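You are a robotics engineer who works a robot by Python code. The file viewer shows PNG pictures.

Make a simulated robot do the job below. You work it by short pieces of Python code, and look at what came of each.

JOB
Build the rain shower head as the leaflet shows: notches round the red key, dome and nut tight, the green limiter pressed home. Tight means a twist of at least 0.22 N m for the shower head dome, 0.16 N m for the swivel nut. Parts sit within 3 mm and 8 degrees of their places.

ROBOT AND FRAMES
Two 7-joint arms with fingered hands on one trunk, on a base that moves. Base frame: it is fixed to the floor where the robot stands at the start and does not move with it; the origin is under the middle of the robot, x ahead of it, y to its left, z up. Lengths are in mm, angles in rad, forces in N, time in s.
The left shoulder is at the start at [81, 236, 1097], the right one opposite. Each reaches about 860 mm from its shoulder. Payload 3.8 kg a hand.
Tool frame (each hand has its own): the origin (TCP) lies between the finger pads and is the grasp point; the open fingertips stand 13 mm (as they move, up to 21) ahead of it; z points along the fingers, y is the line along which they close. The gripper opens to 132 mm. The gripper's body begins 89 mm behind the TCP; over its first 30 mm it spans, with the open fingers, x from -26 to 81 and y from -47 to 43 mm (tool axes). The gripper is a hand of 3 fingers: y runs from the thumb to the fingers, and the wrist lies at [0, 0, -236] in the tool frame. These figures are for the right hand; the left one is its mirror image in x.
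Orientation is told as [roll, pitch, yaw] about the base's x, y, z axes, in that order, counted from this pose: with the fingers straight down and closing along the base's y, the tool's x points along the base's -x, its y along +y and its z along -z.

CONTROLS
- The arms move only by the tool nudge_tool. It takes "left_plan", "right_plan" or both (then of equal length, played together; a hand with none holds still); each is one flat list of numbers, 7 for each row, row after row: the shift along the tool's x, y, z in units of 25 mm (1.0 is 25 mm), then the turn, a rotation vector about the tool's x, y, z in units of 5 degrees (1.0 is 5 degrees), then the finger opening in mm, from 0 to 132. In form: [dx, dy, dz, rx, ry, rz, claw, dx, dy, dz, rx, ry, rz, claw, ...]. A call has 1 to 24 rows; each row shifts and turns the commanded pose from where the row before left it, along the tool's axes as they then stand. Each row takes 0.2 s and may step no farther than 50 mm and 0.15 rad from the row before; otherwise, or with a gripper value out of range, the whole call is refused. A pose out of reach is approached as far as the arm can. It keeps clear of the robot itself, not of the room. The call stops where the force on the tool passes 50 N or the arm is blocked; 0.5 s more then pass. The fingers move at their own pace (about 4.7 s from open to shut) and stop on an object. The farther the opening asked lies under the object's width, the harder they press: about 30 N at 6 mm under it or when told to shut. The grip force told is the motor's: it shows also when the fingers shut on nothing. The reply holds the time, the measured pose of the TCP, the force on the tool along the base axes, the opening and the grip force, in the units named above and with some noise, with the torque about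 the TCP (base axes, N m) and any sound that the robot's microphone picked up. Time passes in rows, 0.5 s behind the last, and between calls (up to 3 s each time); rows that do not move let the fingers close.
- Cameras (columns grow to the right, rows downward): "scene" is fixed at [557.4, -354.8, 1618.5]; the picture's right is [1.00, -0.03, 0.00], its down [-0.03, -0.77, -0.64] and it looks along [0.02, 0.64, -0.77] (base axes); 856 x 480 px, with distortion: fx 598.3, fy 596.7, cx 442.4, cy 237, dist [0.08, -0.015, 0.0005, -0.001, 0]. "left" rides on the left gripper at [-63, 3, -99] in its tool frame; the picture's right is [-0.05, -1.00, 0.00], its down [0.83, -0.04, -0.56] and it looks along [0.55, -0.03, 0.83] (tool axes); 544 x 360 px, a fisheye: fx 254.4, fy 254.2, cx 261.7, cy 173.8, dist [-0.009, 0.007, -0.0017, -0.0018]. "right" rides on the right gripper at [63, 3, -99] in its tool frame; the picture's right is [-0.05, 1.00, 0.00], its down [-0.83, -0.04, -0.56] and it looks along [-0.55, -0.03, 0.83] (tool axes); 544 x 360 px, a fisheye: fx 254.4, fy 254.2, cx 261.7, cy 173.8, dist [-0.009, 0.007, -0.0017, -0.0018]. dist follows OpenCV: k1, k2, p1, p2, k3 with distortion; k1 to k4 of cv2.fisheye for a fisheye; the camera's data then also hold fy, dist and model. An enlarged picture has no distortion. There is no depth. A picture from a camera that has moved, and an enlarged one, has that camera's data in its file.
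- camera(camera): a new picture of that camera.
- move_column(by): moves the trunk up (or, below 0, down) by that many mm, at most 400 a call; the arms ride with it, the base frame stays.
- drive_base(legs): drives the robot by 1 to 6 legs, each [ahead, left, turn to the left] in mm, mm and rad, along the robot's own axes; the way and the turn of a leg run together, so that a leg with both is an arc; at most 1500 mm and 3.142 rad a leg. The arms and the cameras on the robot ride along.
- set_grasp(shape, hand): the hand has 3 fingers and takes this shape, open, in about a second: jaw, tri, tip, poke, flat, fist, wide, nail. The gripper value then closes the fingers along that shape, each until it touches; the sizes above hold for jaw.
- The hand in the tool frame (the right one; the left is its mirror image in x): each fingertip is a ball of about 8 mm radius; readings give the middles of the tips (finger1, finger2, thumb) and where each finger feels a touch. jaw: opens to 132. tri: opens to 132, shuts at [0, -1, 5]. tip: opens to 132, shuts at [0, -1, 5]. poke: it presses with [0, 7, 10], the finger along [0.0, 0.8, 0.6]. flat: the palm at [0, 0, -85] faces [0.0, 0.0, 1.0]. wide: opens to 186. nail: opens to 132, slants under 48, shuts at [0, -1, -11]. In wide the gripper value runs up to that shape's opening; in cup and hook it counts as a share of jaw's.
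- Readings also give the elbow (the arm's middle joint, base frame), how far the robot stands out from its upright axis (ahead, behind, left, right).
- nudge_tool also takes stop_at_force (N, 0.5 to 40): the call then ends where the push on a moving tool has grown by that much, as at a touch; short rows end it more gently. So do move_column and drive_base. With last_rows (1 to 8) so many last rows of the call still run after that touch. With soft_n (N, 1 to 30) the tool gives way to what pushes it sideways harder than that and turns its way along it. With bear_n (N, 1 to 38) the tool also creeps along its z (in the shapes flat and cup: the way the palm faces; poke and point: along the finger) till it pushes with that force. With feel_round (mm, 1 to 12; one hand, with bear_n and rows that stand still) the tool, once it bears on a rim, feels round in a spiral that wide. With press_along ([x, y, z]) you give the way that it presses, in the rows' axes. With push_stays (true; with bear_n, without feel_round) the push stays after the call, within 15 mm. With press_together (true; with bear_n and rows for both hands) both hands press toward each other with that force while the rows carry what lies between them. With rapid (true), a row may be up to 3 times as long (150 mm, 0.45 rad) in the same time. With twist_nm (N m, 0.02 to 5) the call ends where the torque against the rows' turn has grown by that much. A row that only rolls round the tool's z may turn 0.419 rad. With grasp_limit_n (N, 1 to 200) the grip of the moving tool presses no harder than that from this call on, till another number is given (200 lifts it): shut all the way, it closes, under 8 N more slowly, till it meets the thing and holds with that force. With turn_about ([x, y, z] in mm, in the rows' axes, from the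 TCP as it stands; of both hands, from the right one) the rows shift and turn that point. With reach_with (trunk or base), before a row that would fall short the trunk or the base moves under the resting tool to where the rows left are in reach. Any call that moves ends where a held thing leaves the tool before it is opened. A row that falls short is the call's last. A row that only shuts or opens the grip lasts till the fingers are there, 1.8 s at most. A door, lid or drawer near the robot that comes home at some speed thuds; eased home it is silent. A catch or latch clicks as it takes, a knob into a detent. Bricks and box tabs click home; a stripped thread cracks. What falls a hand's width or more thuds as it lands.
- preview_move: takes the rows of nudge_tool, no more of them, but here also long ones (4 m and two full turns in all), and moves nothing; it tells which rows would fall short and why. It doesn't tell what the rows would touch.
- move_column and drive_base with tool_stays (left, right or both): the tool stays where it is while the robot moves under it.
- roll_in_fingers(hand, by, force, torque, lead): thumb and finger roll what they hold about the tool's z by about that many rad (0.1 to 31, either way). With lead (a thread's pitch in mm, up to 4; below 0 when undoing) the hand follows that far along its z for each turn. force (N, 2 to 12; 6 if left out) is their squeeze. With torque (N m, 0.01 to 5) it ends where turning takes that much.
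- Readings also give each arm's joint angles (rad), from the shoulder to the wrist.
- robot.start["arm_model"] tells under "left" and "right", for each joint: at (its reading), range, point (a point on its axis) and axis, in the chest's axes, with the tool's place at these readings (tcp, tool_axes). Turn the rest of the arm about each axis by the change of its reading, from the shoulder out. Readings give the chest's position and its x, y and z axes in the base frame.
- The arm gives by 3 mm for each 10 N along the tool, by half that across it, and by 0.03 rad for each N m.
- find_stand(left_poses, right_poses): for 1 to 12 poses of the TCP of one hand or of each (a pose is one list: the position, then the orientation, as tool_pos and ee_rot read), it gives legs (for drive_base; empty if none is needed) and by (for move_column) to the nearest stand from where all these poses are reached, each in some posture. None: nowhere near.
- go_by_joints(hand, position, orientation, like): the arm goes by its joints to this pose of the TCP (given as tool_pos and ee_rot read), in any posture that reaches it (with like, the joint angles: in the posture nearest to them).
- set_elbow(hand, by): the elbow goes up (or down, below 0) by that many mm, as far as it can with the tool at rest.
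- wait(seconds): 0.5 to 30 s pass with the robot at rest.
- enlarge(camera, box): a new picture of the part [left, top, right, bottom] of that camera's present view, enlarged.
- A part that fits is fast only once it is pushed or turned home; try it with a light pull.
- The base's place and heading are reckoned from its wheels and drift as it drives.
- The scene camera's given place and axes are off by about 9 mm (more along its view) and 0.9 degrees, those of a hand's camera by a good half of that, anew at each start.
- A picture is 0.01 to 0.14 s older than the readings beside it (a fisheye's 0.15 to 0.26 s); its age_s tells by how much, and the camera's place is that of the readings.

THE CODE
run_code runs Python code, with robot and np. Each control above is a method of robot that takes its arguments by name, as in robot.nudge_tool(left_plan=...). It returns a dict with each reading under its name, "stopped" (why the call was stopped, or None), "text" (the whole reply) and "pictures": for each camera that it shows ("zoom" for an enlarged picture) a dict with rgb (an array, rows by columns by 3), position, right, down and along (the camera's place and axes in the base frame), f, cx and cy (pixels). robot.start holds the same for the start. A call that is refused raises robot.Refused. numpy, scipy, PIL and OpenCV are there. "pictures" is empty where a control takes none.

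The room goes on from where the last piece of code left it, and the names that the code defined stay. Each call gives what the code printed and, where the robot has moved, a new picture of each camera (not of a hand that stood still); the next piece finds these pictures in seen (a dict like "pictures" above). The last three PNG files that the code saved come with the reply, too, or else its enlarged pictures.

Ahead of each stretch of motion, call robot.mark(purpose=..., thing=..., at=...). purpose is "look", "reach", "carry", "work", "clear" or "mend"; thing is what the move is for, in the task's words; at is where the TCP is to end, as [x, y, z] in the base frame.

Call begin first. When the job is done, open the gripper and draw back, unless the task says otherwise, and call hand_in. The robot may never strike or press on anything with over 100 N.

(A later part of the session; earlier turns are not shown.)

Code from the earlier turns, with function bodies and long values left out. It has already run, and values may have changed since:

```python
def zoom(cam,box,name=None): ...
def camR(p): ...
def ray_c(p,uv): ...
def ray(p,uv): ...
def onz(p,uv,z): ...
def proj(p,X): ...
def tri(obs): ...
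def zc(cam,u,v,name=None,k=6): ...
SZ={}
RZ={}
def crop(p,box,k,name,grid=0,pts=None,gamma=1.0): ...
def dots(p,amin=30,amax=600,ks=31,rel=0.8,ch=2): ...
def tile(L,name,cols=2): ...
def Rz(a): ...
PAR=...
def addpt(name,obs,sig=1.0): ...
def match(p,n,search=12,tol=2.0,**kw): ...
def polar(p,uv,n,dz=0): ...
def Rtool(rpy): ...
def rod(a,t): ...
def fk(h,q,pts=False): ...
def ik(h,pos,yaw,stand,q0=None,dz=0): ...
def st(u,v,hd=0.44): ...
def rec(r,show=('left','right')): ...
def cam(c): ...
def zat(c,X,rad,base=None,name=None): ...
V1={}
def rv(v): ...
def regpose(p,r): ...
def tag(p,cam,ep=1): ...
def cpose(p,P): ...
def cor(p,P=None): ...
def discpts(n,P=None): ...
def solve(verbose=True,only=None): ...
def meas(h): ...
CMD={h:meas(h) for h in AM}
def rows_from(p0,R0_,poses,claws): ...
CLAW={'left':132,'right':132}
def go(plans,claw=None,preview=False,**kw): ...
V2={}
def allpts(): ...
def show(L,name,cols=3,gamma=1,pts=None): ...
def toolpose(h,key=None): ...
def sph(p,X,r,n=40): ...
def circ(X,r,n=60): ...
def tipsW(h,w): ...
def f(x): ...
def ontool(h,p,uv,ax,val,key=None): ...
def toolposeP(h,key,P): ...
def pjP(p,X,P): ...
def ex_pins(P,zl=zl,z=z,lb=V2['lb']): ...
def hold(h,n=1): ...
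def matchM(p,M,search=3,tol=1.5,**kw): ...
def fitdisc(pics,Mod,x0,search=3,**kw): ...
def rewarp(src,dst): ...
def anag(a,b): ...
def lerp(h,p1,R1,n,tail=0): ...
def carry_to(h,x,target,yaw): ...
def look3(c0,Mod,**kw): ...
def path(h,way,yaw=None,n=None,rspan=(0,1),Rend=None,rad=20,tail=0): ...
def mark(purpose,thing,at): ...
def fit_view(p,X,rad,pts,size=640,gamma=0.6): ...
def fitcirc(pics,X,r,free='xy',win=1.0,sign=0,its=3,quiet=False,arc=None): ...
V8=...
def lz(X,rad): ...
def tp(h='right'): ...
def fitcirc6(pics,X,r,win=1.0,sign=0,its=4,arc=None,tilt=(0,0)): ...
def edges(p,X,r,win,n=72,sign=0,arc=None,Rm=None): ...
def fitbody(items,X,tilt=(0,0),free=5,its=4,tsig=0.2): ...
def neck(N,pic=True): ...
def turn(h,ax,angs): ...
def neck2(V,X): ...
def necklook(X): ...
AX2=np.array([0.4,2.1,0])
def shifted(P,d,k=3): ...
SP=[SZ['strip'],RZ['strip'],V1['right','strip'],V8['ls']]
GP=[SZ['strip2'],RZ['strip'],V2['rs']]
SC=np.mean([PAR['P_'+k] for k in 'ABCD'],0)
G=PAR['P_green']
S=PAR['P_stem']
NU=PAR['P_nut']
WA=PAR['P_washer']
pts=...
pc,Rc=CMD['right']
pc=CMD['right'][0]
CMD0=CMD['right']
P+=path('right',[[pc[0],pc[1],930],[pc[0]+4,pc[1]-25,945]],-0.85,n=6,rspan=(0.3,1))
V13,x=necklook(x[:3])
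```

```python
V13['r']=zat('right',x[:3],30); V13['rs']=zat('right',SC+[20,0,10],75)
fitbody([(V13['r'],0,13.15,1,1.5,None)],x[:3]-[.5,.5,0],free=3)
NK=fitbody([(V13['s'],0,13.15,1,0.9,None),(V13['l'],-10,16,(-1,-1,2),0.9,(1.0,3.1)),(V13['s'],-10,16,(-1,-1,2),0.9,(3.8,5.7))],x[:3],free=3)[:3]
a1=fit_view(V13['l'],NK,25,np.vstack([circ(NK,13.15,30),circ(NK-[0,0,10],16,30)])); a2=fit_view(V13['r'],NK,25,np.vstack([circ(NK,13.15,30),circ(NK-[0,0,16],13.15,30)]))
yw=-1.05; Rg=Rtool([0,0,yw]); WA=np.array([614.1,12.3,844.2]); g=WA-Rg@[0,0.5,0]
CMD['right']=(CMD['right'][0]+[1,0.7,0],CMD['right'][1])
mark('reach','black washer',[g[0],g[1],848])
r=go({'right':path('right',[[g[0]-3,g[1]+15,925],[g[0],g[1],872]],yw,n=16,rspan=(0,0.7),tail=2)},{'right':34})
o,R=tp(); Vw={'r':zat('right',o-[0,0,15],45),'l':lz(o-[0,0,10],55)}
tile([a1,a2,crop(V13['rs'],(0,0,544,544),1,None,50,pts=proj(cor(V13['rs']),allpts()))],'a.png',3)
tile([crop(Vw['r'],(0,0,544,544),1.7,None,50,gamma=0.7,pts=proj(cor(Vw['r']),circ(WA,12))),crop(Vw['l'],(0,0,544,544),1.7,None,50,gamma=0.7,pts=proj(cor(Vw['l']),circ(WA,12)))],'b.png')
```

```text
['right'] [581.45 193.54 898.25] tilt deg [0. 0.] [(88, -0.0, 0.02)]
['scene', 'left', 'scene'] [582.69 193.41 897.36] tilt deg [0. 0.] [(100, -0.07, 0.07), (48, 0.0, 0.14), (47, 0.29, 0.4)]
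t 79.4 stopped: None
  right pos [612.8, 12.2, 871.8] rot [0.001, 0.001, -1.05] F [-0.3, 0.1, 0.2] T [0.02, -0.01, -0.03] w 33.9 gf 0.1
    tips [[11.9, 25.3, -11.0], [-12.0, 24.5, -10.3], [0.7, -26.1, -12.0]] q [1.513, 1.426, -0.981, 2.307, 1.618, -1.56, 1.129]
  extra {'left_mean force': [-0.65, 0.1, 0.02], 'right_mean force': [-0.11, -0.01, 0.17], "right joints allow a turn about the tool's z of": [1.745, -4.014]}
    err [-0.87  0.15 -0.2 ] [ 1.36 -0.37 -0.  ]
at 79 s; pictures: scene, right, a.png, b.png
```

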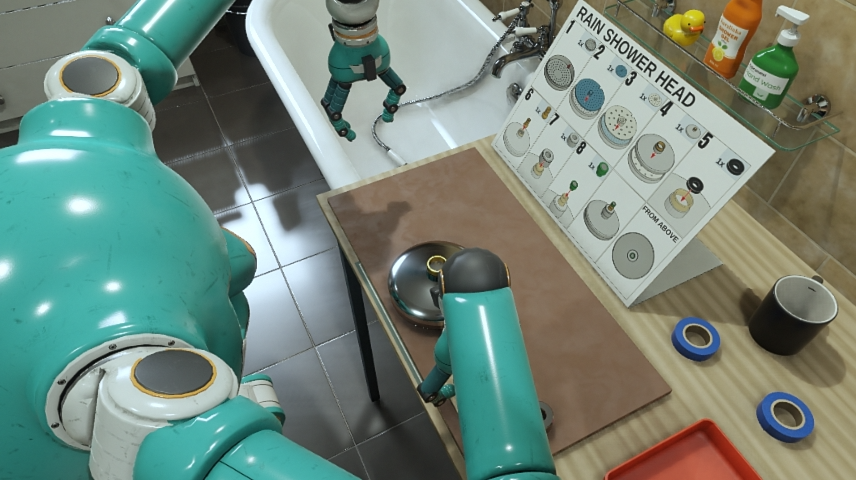

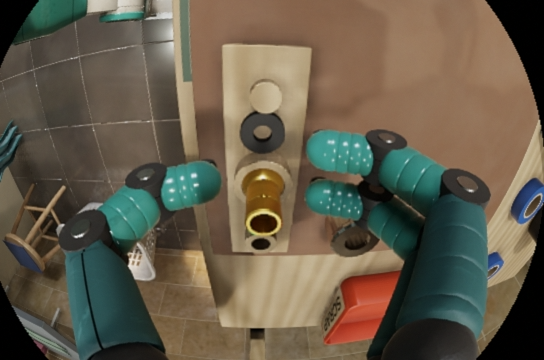

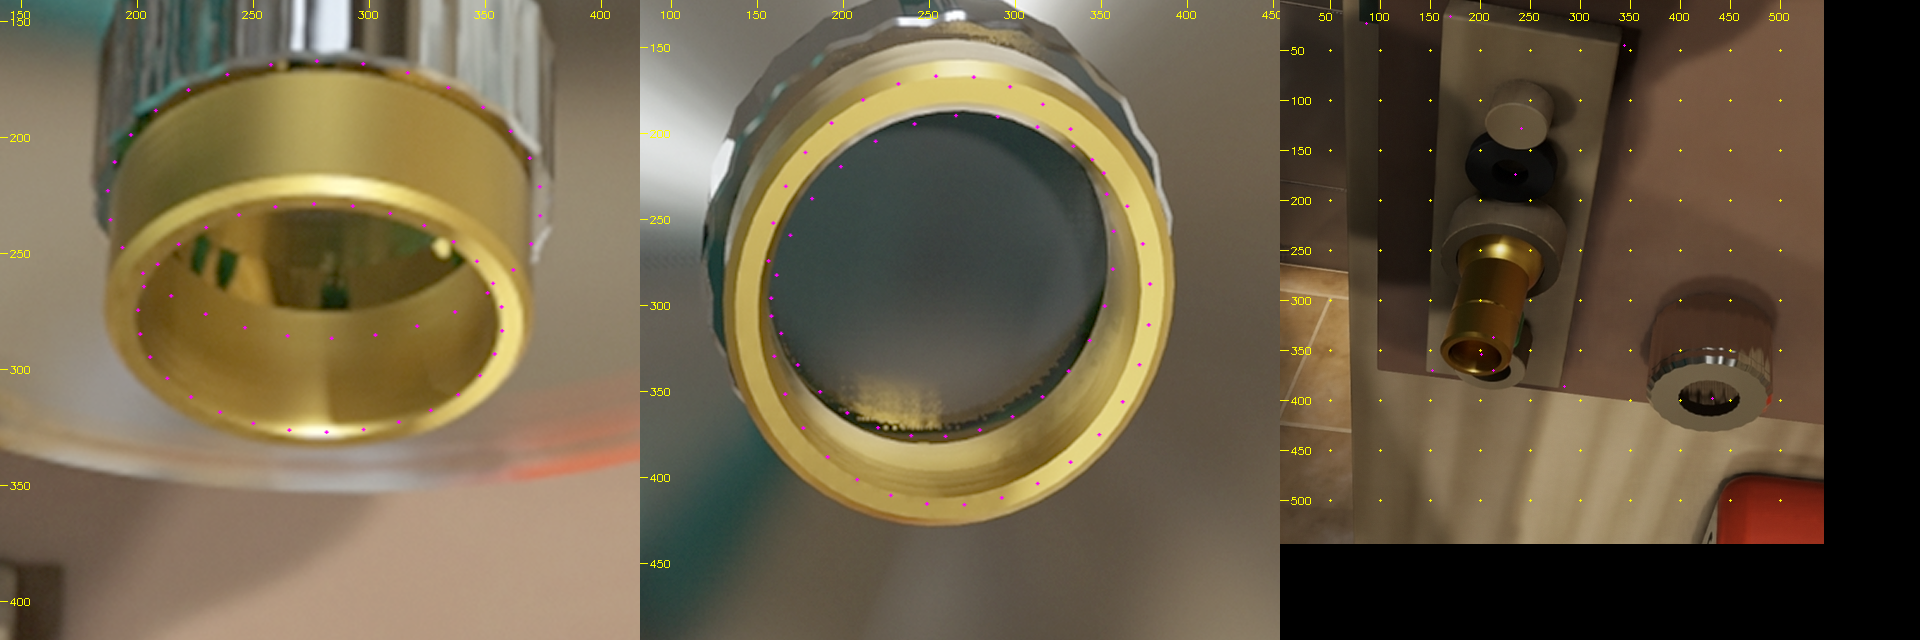

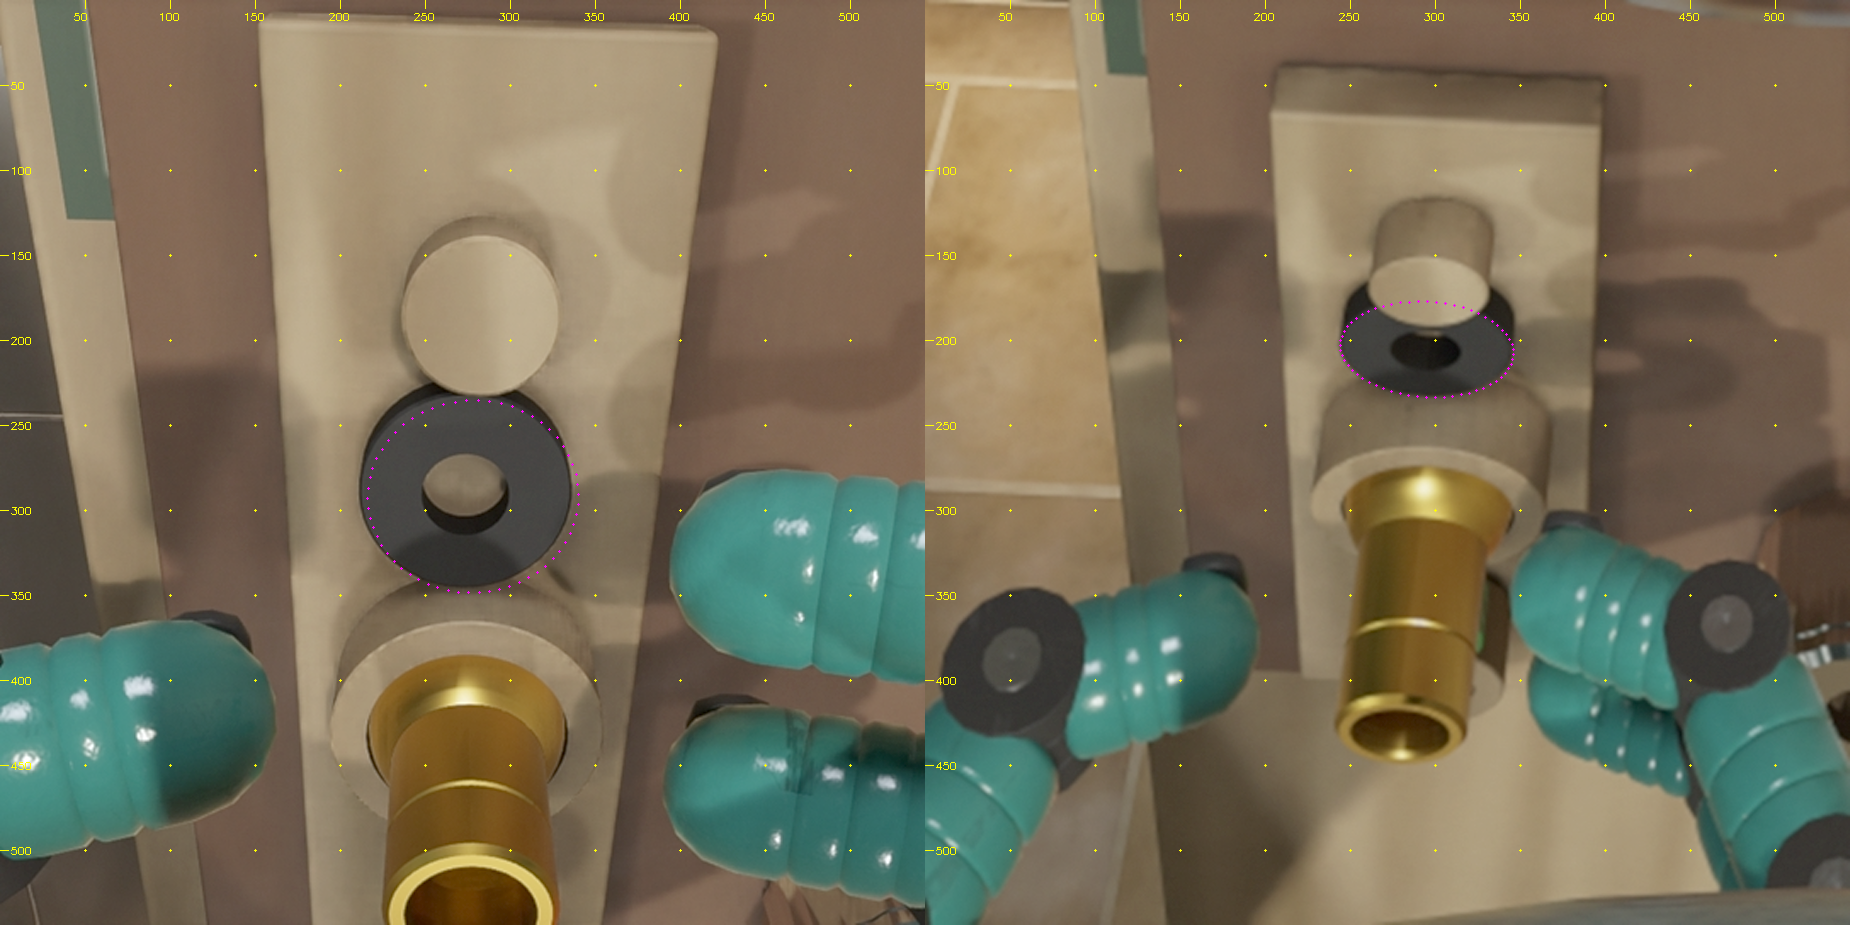

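```python
print('thumb nail',ontool('right',Vw['l'],[(184,328),(188,340),(168,324)],0,5),ontool('right',Vw['r'],[(143,366)],0,5))
print('finger nail',ontool('right',Vw['l'],[(366,302),(363,308),(380,300)],0,17),ontool('right',Vw['r'],[(407,412)],0,-7))
print('balls',ontool('right',Vw['l'],(153,378),0,0),ontool('right',Vw['l'],(383,349),0,12))
w2=fitcirc([Vw['r']],WA-[0.9,0,0],12,'xyz',sign=1,win=0.8); w3=fitcirc([Vw['r']],w2[:3],5,'xyr',win=0.5); s2=fitcirc([zat('right',S,20)],[626.3,-13.3,881.2],6.65,'xyz',sign=1,win=0.8)
print(o,'washer in tool',R.T@(w2[:3]-o),R.T@(w3[:3]-o),'stem',R.T@(s2[:3]-o))
```

```text
thumb nail [[  5.   -19.89  -2.71]
 [  5.   -18.55  -5.32]
 [  5.   -23.62  -1.82]] [  5.   -20.44  -4.05]
finger nail [[17.   21.68 -3.48]
 [17.   21.15 -4.77]
 [17.   24.71 -3.06]] [-7.   20.5  -3.25]
balls [  0.   -25.95 -10.91] [ 12.    25.73 -10.96]
['right'] [612.59  13.31 845.65  12.  ] n 56 med 0.029
['right'] [612.64  13.2  845.65   4.93] n 69 med 0.013
['right'] [625.23 -11.89 883.06   6.65] n 70 med 0.007
[613.88  11.68 871.94] washer in tool [ 2.08 -0.33 26.29] [ 1.96 -0.34 26.29] stem [-26.1   -1.88 -11.09]
at 79 s; pictures: 295_zoom.png
```

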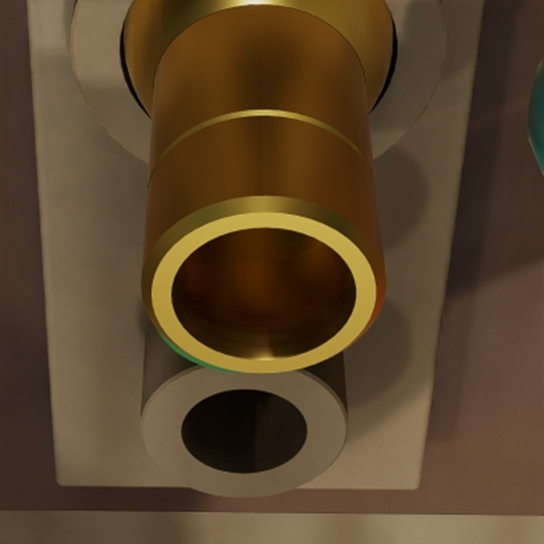

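```python
pc,Rc=CMD['right']; pg=pc+Rc@[0.8,-1.6,0]; pg[2]=840.5
r=go({'right':lerp('right',pg,Rc,5)},{'right':27})
r=go({'right':hold('right',4)},bear_n=3)
o,R=tp(); Vw={'r':zat('right',WA,35),'l':lz(WA,45)}
w2=fitcirc([Vw['r']],o+R@[1.2,1.3,-8.8],4.95,'xyz',win=1.2); print(o,R.T@(w2[:3]-o))
tile([crop(Vw[k],(0,0,544,544),1.7,None,50,gamma=0.6,pts=proj(cor(Vw[k]),circ(WA,12))) for k in 'rl'],'b.png')
```

```text
t 80.9 stopped: None
  right pos [612.2, 11.1, 839.4] rot [0.001, 0.001, -1.05] F [0.8, 0.4, 0.0] T [0.02, -0.02, 0.02] w 25.0 gf 0.0
    tips [[12.4, 20.7, -10.9], [-11.6, 20.8, -10.4], [0.7, -23.9, -12.3]] q [1.468, 1.408, -1.047, 2.313, 1.527, -1.499, 1.14]
  extra {"right joints allow a turn about the tool's z of": [1.745, -4.014]}
    err [ 0.32 -0.85 -1.1 ] [ 1.36 -0.37 -0.  ]
t 82.2 stopped: None
  right pos [611.0, 11.8, 836.3] rot [0.003, 0.001, -1.05] F [-0.5, -0.8, 4.6] T [0.02, -0.02, 0.0] w 26.0 gf 0.1
    tips [[12.4, 20.7, -10.9], [-11.6, 20.8, -10.4], [0.7, -23.9, -12.3]] q [1.463, 1.407, -1.049, 2.313, 1.518, -1.496, 1.14]
  extra {'left_mean force': [-0.05, -0.13, -0.01], 'right_mean force': [-0.17, -0.28, 1.97], 'right_touch': [[11.5, 17.4, -3.2], [-10.8, 17.0, -2.1], [0.0, -17.6, -3.2]], "right joints allow a turn about the tool's z of": [1.745, -4.014]}
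    err [-0.88 -0.15 -4.2 ] [ 2.36 -2.1  -0.  ]
['right'] [612.76  13.04 844.41   4.95] n 70 med 0.008
[611.66  11.25 836.26] [ 1.01  1.87 -8.15]
at 82 s; pictures: scene, right, b.png
```

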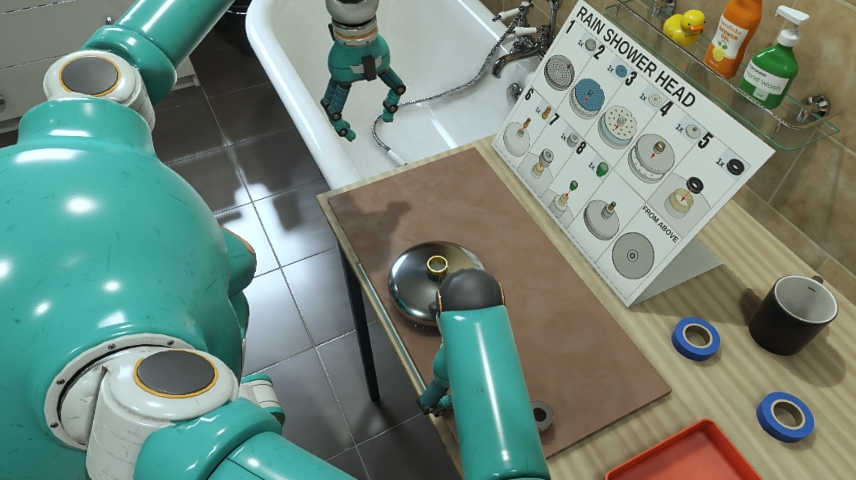

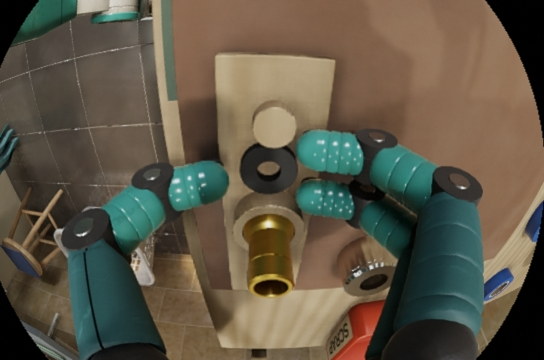

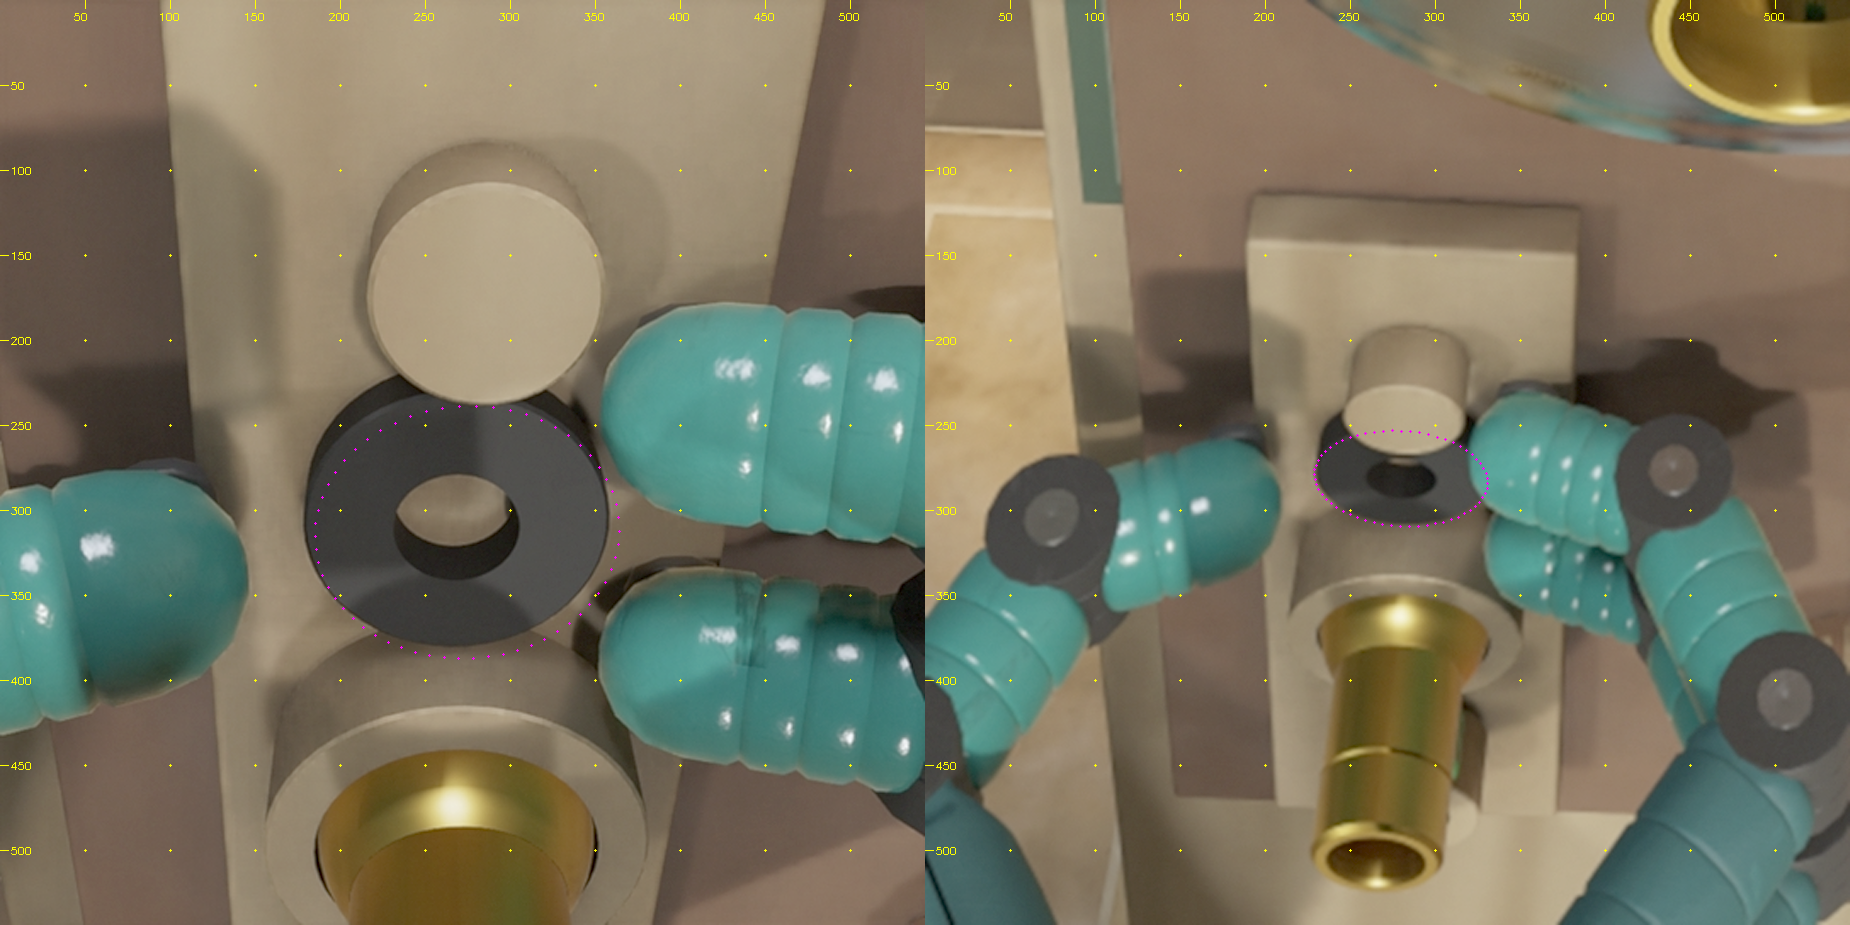

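```python
r=go({'right':hold('right',3)},{'right':0},bear_n=3,grasp_limit_n=5)
o,R=tp(); Vw={'r':zat('right',WA,35),'l':lz(WA,45)}
w2=fitbody([(Vw['r'],0,4.95,0,1.2,None)],o+R@[1.0,1.5,-8.3]); print(o,R.T@(w2[:3]-o))
tile([crop(Vw[k],(0,0,544,544),1.7,None,50,gamma=0.6,pts=proj(cor(Vw[k]),circ(WA,12))) for k in 'rl'],'b.png')
```

```text
t 83.5 stopped: None
  right pos [610.7, 12.9, 836.4] rot [0.003, 0.001, -1.05] F [1.9, 1.4, 2.9] T [0.03, 0.01, -0.01] w 17.0 gf 5.4
    tips [[12.7, 16.0, -11.3], [-12.0, 15.6, -11.3], [0.3, -17.9, -12.6]] q [1.463, 1.405, -1.049, 2.311, 1.518, -1.494, 1.14]
  extra {'left_mean force': [-0.02, -0.21, 0.12], 'right_mean force': [1.44, 0.52, 2.64], 'right_touch': [[10.5, 12.9, -5.2], [-10.7, 12.2, -5.9], [1.1, -10.3, -8.7]], "right joints allow a turn about the tool's z of": [1.745, -4.014]}
    err [-1.18  0.95 -4.1 ] [ 2.36 -2.1  -0.  ]
['right'] [612.19  13.14 844.66] tilt deg [-0.51 -0.38] [(97, -0.0, 0.01)]
[611.98  12.8  836.5 ] [ 0.2   0.38 -8.17]
at 84 s; pictures: scene, right, b.png
```

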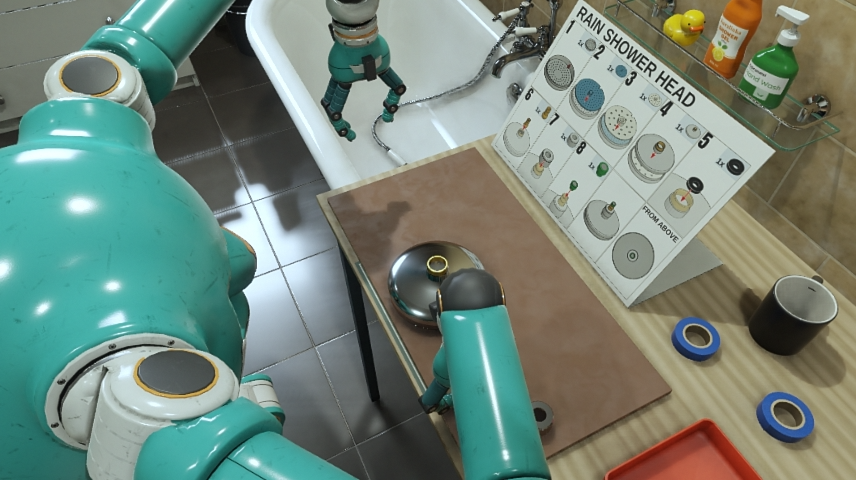

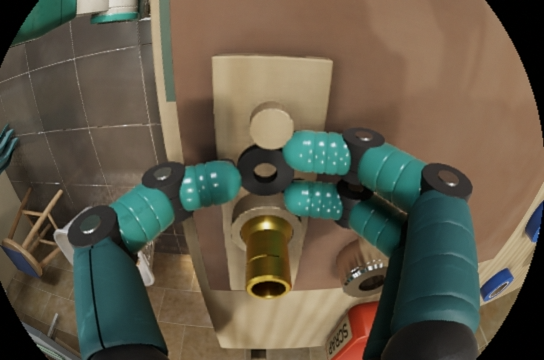

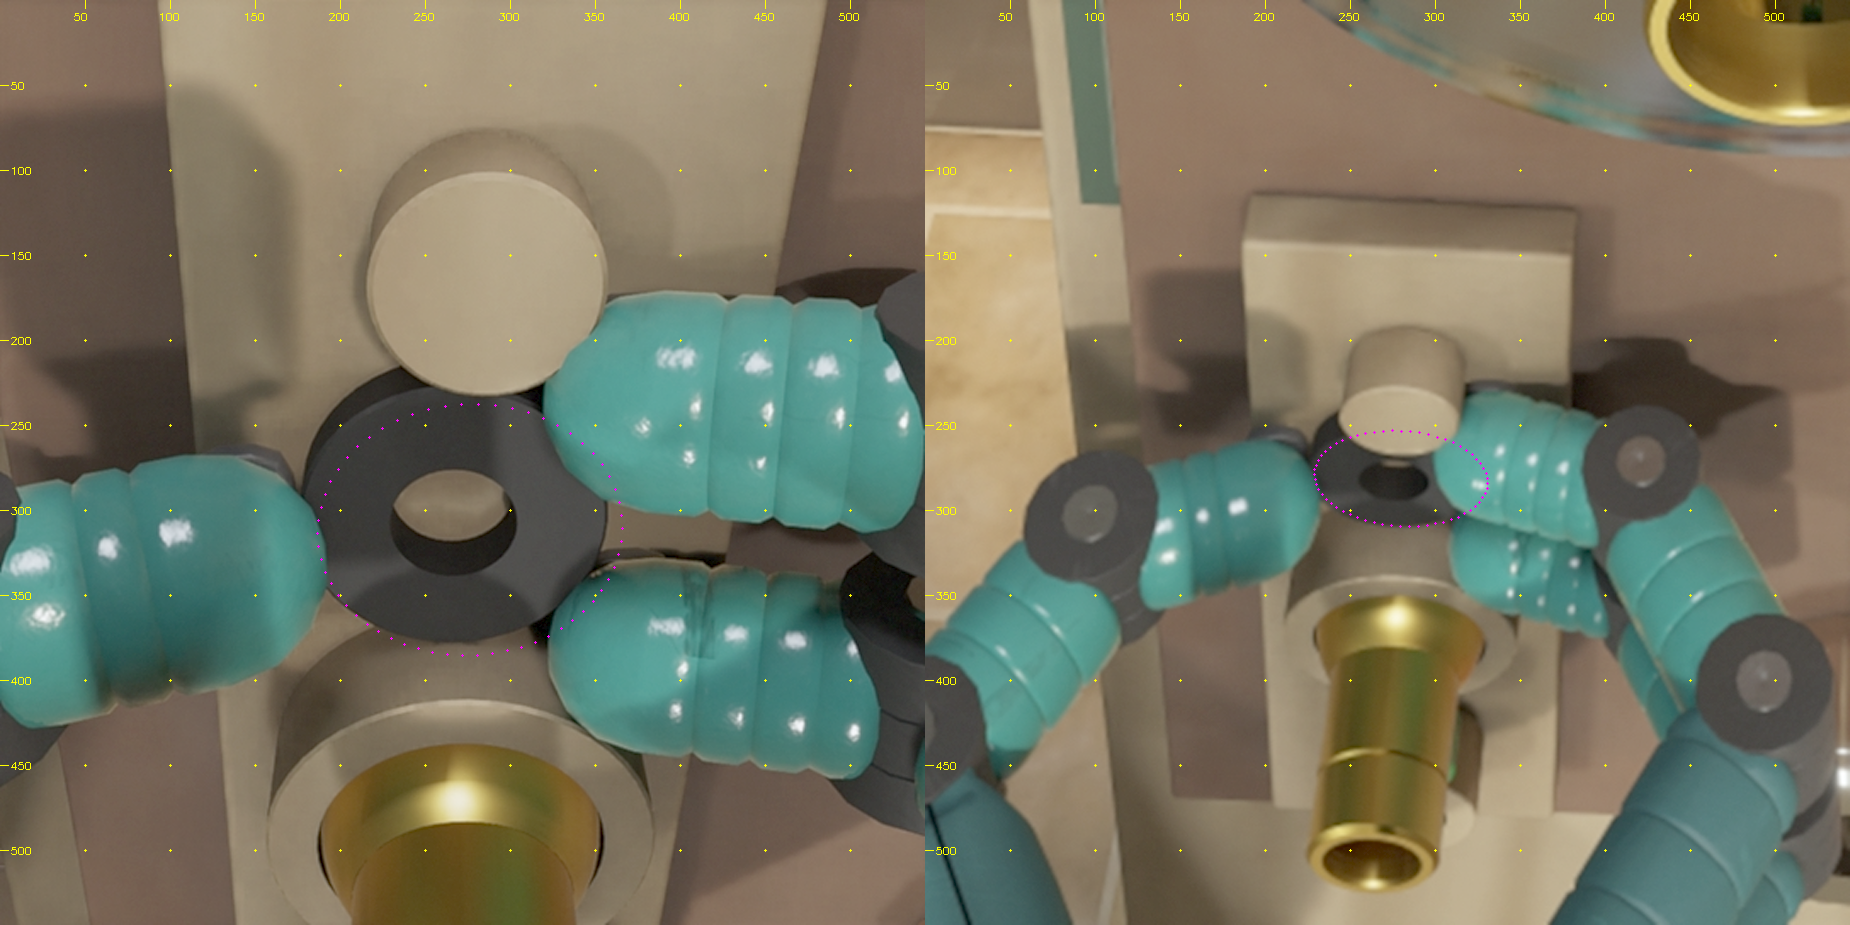

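```python
pc,Rc=CMD['right']; CMD['right']=(np.array([pc[0],pc[1],836.0]),Rc); pc=CMD['right'][0]
mark('carry','black washer',[NK[0],NK[1],895])
r=go({'right':[(pc+Rc@[dx,0,0]+[0,0,dz],Rc) for dx,dz in ((0.2,3),(0.4,9),(0.6,17),(1.5,25))]})
o,R=tp(); Vw={'r':zat('right',o+[0,0,8],25),'l':lz(o,45)}
w2=fitbody([(Vw['r'],0,4.95,0,1.2,None)],o+R@[0.2,0.4,-8.2]); print(o,R.T@(w2[:3]-o))
tile([crop(Vw[k],(0,0,544,544),1.7,None,50,gamma=0.6) for k in 'rl'],'b.png')
```

```text
t 84.7 stopped: None
  right pos [609.8, 13.0, 861.8] rot [0.001, 0.001, -1.05] F [-0.6, 0.4, -0.3] T [-0.03, 0.01, 0.0] w 16.3 gf 5.0
    tips [[11.5, 14.9, -11.3], [-12.5, 15.3, -11.5], [0.3, -17.9, -12.6]] q [1.508, 1.417, -1.014, 2.318, 1.588, -1.536, 1.145]
  extra {'right_touch': [[7.5, 10.3, -5.8], [-6.9, 9.3, -4.1], [1.6, -11.4, -7.6]], "right joints allow a turn about the tool's z of": [1.745, -4.014]}
    err [-1.33 -0.25  0.8 ] [ 1.36 -0.37 -0.  ]
['right'] [610.11  13.11 869.69] tilt deg [-0.42 -0.25] [(93, 0.0, 0.0)]
[610.28  12.75 861.45] [ 0.41  0.04 -8.24]
at 85 s; pictures: scene, right, b.png
```

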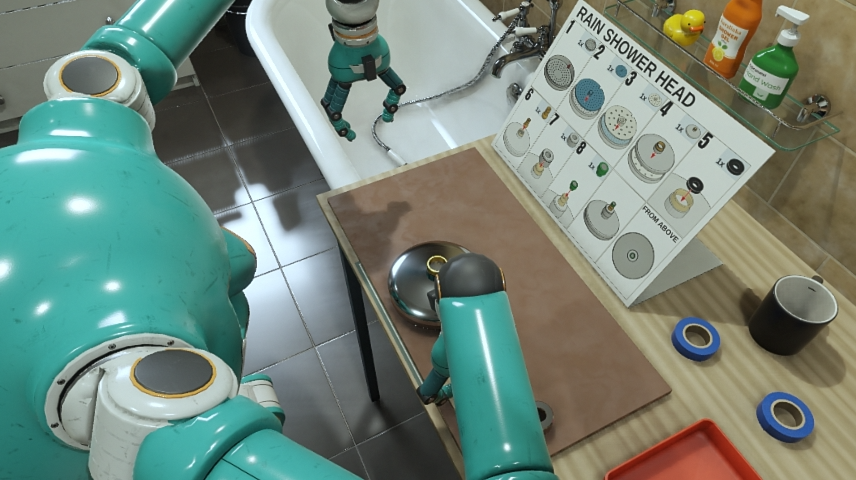

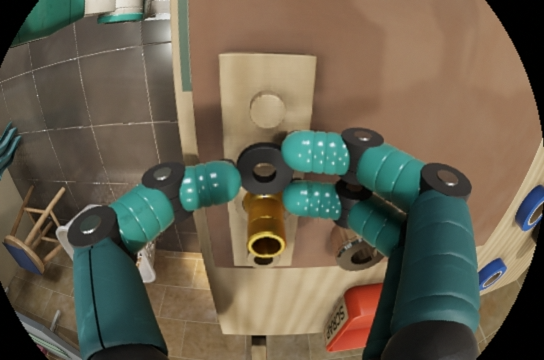

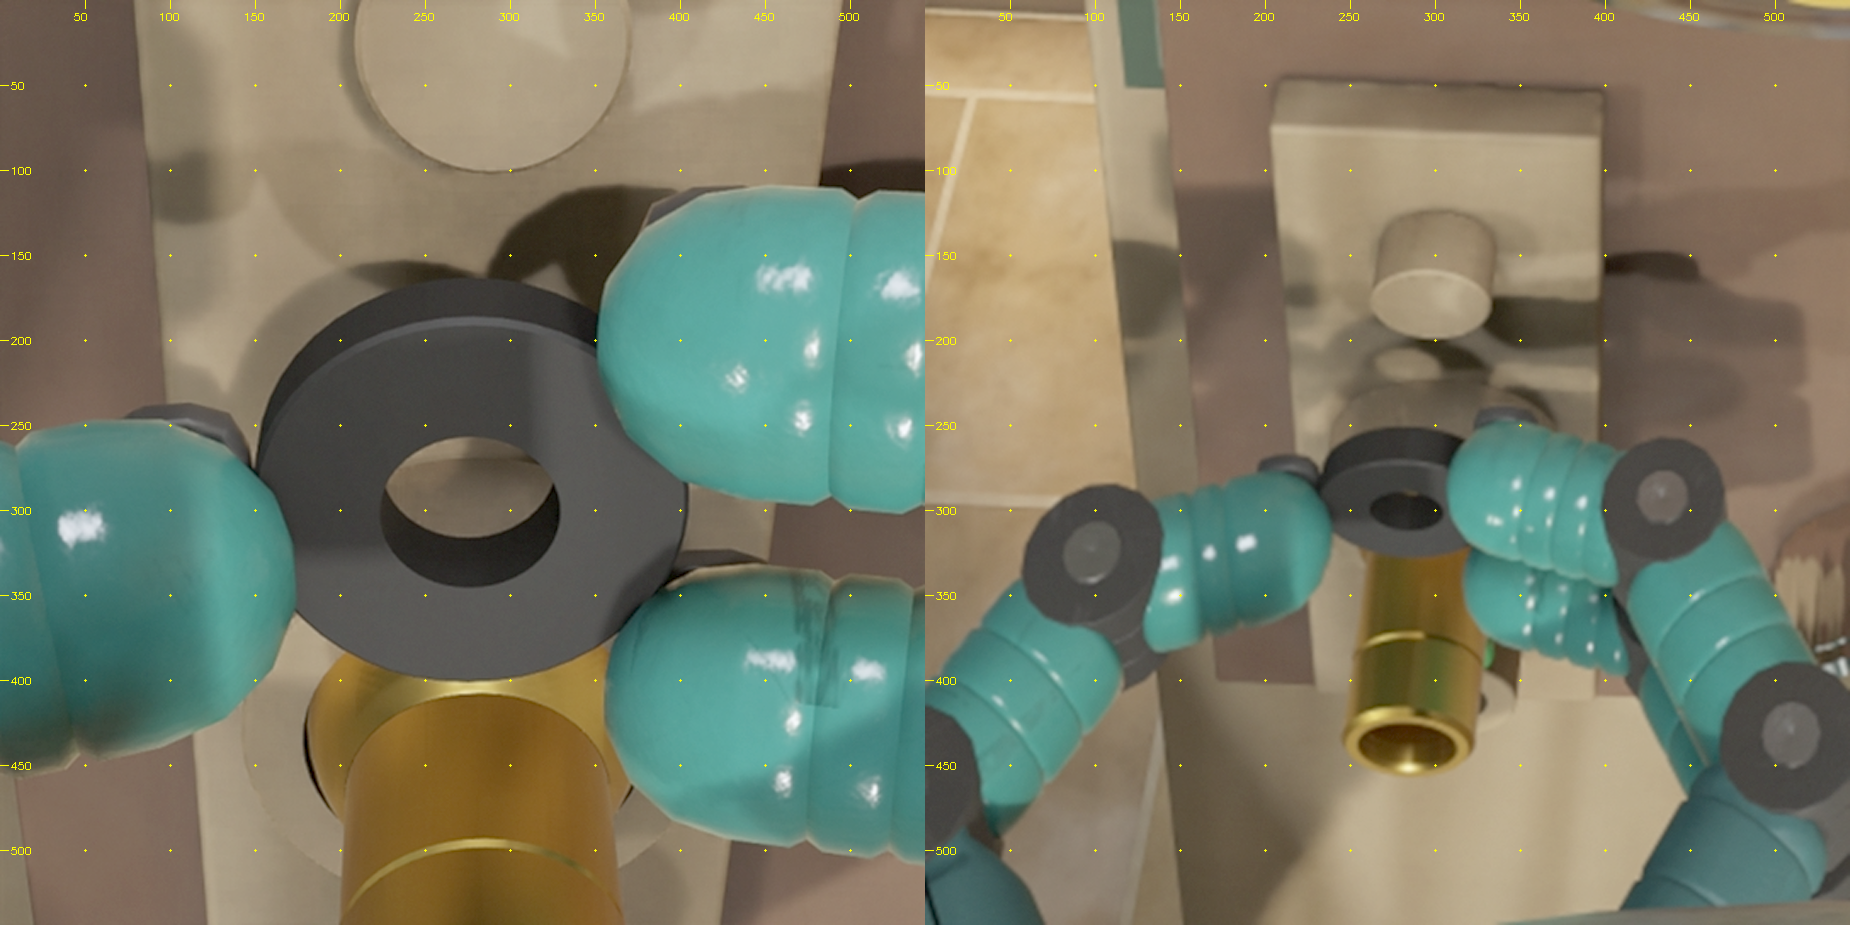

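```python
pc,Rc=CMD['right']; t=np.array([582.0,193.2,0])-Rc@[0.4,0,0]
r=go({'right':path('right',[[pc[0]-5,pc[1]+20,905],[t[0],t[1]-8,915],[t[0],t[1],899]],n=12,tail=2)})
def wlook():
    o,R=tp(); V={'r':zat('right',o+[0,0,3],26),'l':lz(o+[0,0,3],30),'s':tag(zc('scene',437,262),'scene')}
    w=fitbody([(V['r'],0,4.95,0,1.2,None)],o+R@[0.4,0,-8.2]); print('tcp',o,'in tool',R.T@(w[:3]-o))
    return o,R,V,w
o,R,Vw,w2=wlook()
pts=np.vstack([circ(NK,13.15,30),circ(NK-[0,0,10],16,30),circ(w2[:3],4.95,20)])
tile([fit_view(Vw[k],NK+[0,0,3],27,pts) for k in 'rls'],'a.png',3)
```

```text
t 87.6 stopped: None
  right pos [580.4, 193.6, 897.9] rot [0.001, 0.001, -1.05] F [0.2, -0.1, -0.5] T [-0.01, 0.0, -0.01] w 15.8 gf 4.7
    tips [[11.5, 14.9, -11.3], [-12.5, 15.3, -11.5], [0.3, -17.9, -12.6]] q [1.819, 0.829, -1.108, 1.969, 1.593, -1.7, 1.412]
  extra {'left_mean force': [-0.1, -0.08, 0.17], 'right_mean force': [-0.25, 0.03, 0.66], 'right_touch': [[7.2, 9.4, -3.7], [-7.0, 9.9, -3.9], [0.9, -12.2, -7.3]], "right joints allow a turn about the tool's z of": [1.571, -4.363]}
    err [-1.8   0.75 -1.1 ] [ 1.36 -0.37 -0.  ]
['right'] [581.1  192.64 905.45] tilt deg [-0.43 -0.07] [(100, -0.0, 0.0)]
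tcp [581.24 192.35 897.43] in tool [ 0.31  0.03 -8.02]
at 88 s; pictures: scene, right, a.png
```

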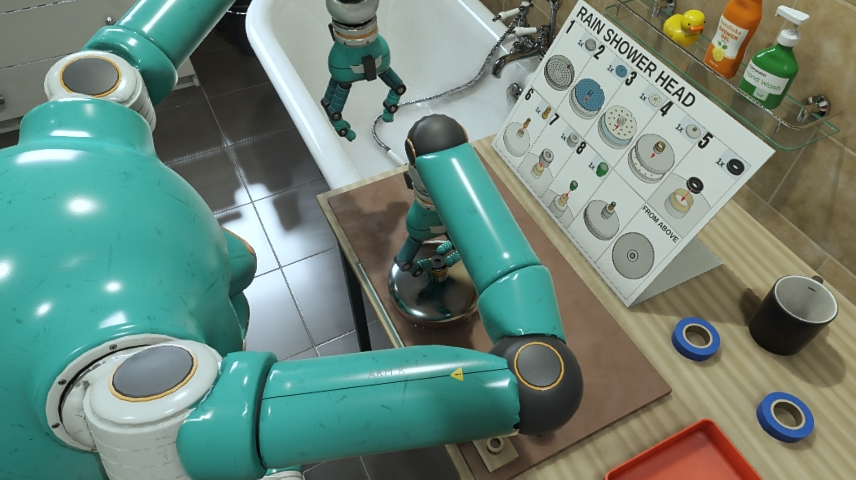

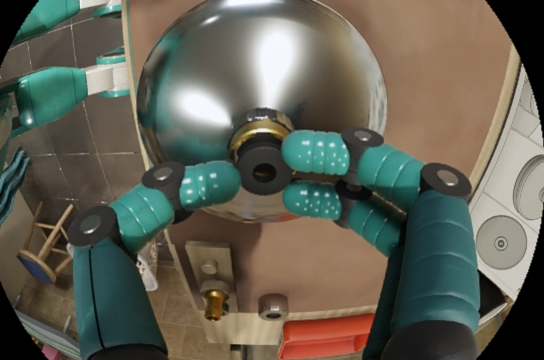

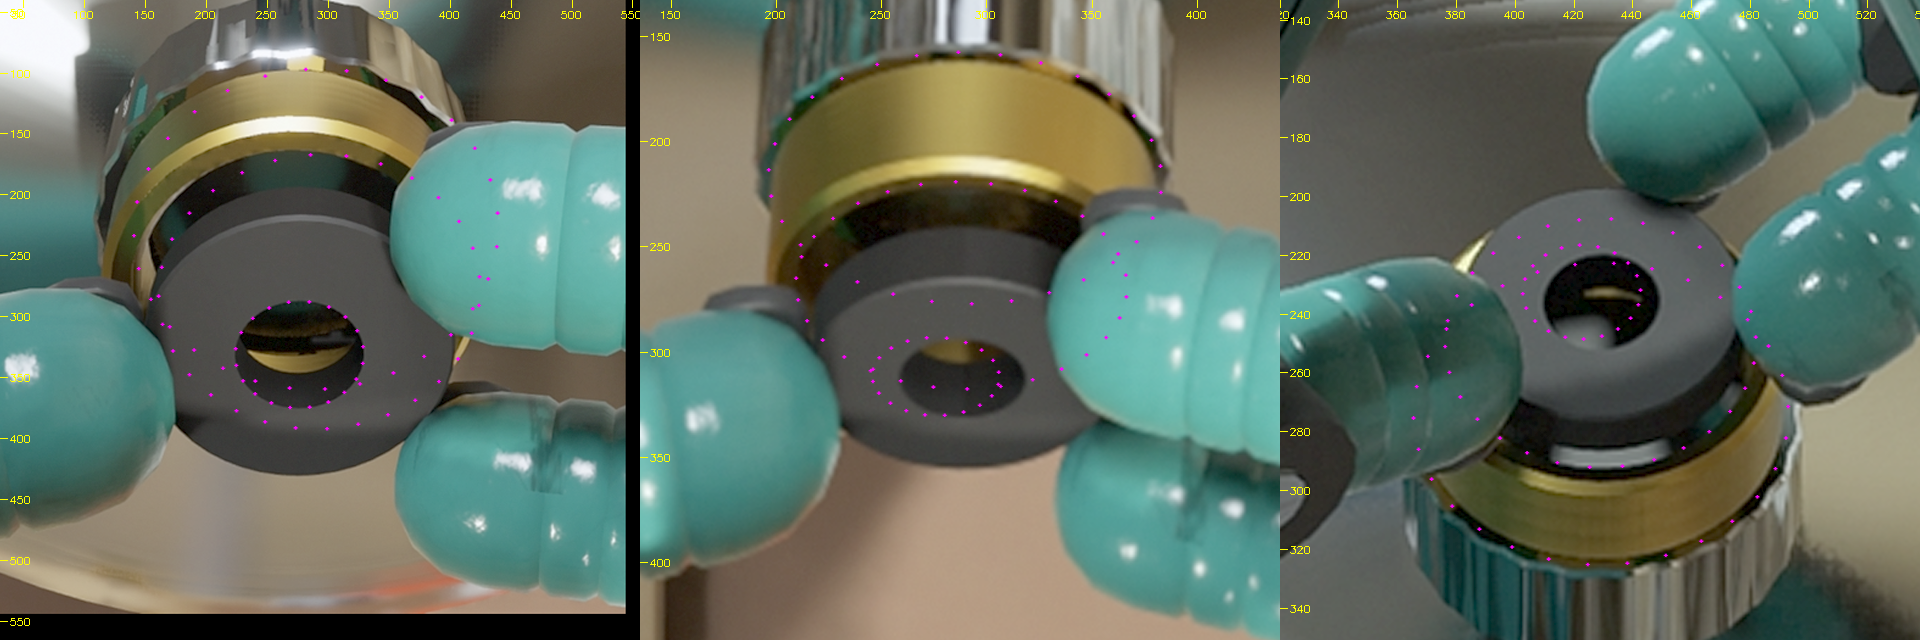

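```python
X,e=tri([(cor(Vw['l']),(288.5,311.5)),(cor(Vw['s']),(429.5,235.5))]); print(X,e)
ww=fitbody([(Vw['l'],0,4.95,0,0.6,None),(Vw['s'],0,4.95,1,0.6,None)],X,free=3)
nn=fitbody([(Vw['l'],0,13.15,1,0.7,(1.4,3.2)),(Vw['s'],0,13.15,1,0.7,(4.0,5.8)),(V13['s'],0,13.15,1,0.7,None)],NK,free=3)
nr=fitbody([(Vw['r'],0,13.15,1,1.0,(1.3,3.6))],NK+w2[:3]-ww[:3],free=2)
print('NK',NK,'offset',ww[:3]-NK,ww[:3]-nn[:3],'right cam',w2[:3]-nr[:3])
```

```text
[583.18 192.46 904.51] [0.4, 0.4]
['left', 'scene'] [583.51 192.45 904.7 ] tilt deg [0. 0.] [(100, -0.03, 0.03), (43, -0.07, 0.29)]
['left', 'scene', 'scene'] [582.7  193.25 897.64] tilt deg [0. 0.] [(45, -0.01, 0.04), (23, -0.08, 0.1), (100, -0.07, 0.07)]
['right'] [580.62 193.14 898.12] tilt deg [0. 0.] [(44, -0.0, 0.07)]
NK [582.69 193.41 897.36] offset [ 0.82 -0.97  7.34] [ 0.81 -0.8   7.06] right cam [ 0.48 -0.51  7.34]
at 88 s; pictures: none, as the robot has not moved
```

```python
pc,Rc=CMD['right']; pn=pc+[-0.55,0.7,-1.7]
r=go({'right':[(pn,Rc)]*3})
o,R,Vw,w2=wlook()
X=ww[:3]+[-0.7,0.7,-1.7]
ww=fitbody([(Vw['l'],0,4.95,0,0.8,None),(Vw['s'],0,4.95,1,0.9,None)],X,free=3)
nr=fitbody([(Vw['r'],0,13.15,1,1.0,(1.3,3.6))],NK+w2[:3]-ww[:3],free=2)
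print('offset',ww[:3]-nn[:3],'right cam',w2[:3]-nr[:3])
pts=np.vstack([circ(nn[:3],13.15,30),circ([nn[0],nn[1],ww[2]],4.95,20),circ([nn[0],nn[1],ww[2]],12,30)])
tile([fit_view(Vw[k],NK+[0,0,3],27,pts if k!='r' else pts+w2[:3]-ww[:3]) for k in 'rls'],'a.png',3)
```

```text
t 88.3 stopped: None
  right pos [582.1, 192.8, 896.2] rot [0.001, 0.001, -1.05] F [0.0, -0.6, -0.6] T [-0.01, -0.02, 0.05] w 15.6 gf 5.2
    tips [[11.5, 14.9, -11.3], [-12.5, 15.3, -11.5], [0.2, -18.3, -10.3]] q [1.815, 0.829, -1.11, 1.969, 1.59, -1.698, 1.412]
  extra {'left_mean force': [0.23, -0.34, 0.04], 'right_mean force': [-0.01, -0.05, -0.2], 'right_touch': [[7.0, 10.3, -4.5], [-7.0, 8.7, -3.9], [1.3, -12.7, -7.1]], "right joints allow a turn about the tool's z of": [1.571, -4.363]}
    err [ 0.45 -0.75 -1.1 ] [ 1.36 -0.37 -0.  ]
['right'] [581.08 192.46 903.03] tilt deg [ 2.32 -3.03] [(100, 0.0, 0.0)]
tcp [582.01 192.7  895.54] in tool [ 0.26 -0.92 -7.49]
['left', 'scene'] [582.48 192.12 903.06] tilt deg [0. 0.] [(100, -0.1, 0.15), (82, -0.05, 0.08)]
['right'] [581.59 193.62 897.33] tilt deg [0. 0.] [(43, -0.01, 0.08)]
offset [-0.22 -1.13  5.42] right cam [-0.51 -1.16  5.7 ]
at 88 s; pictures: scene, a.png
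```

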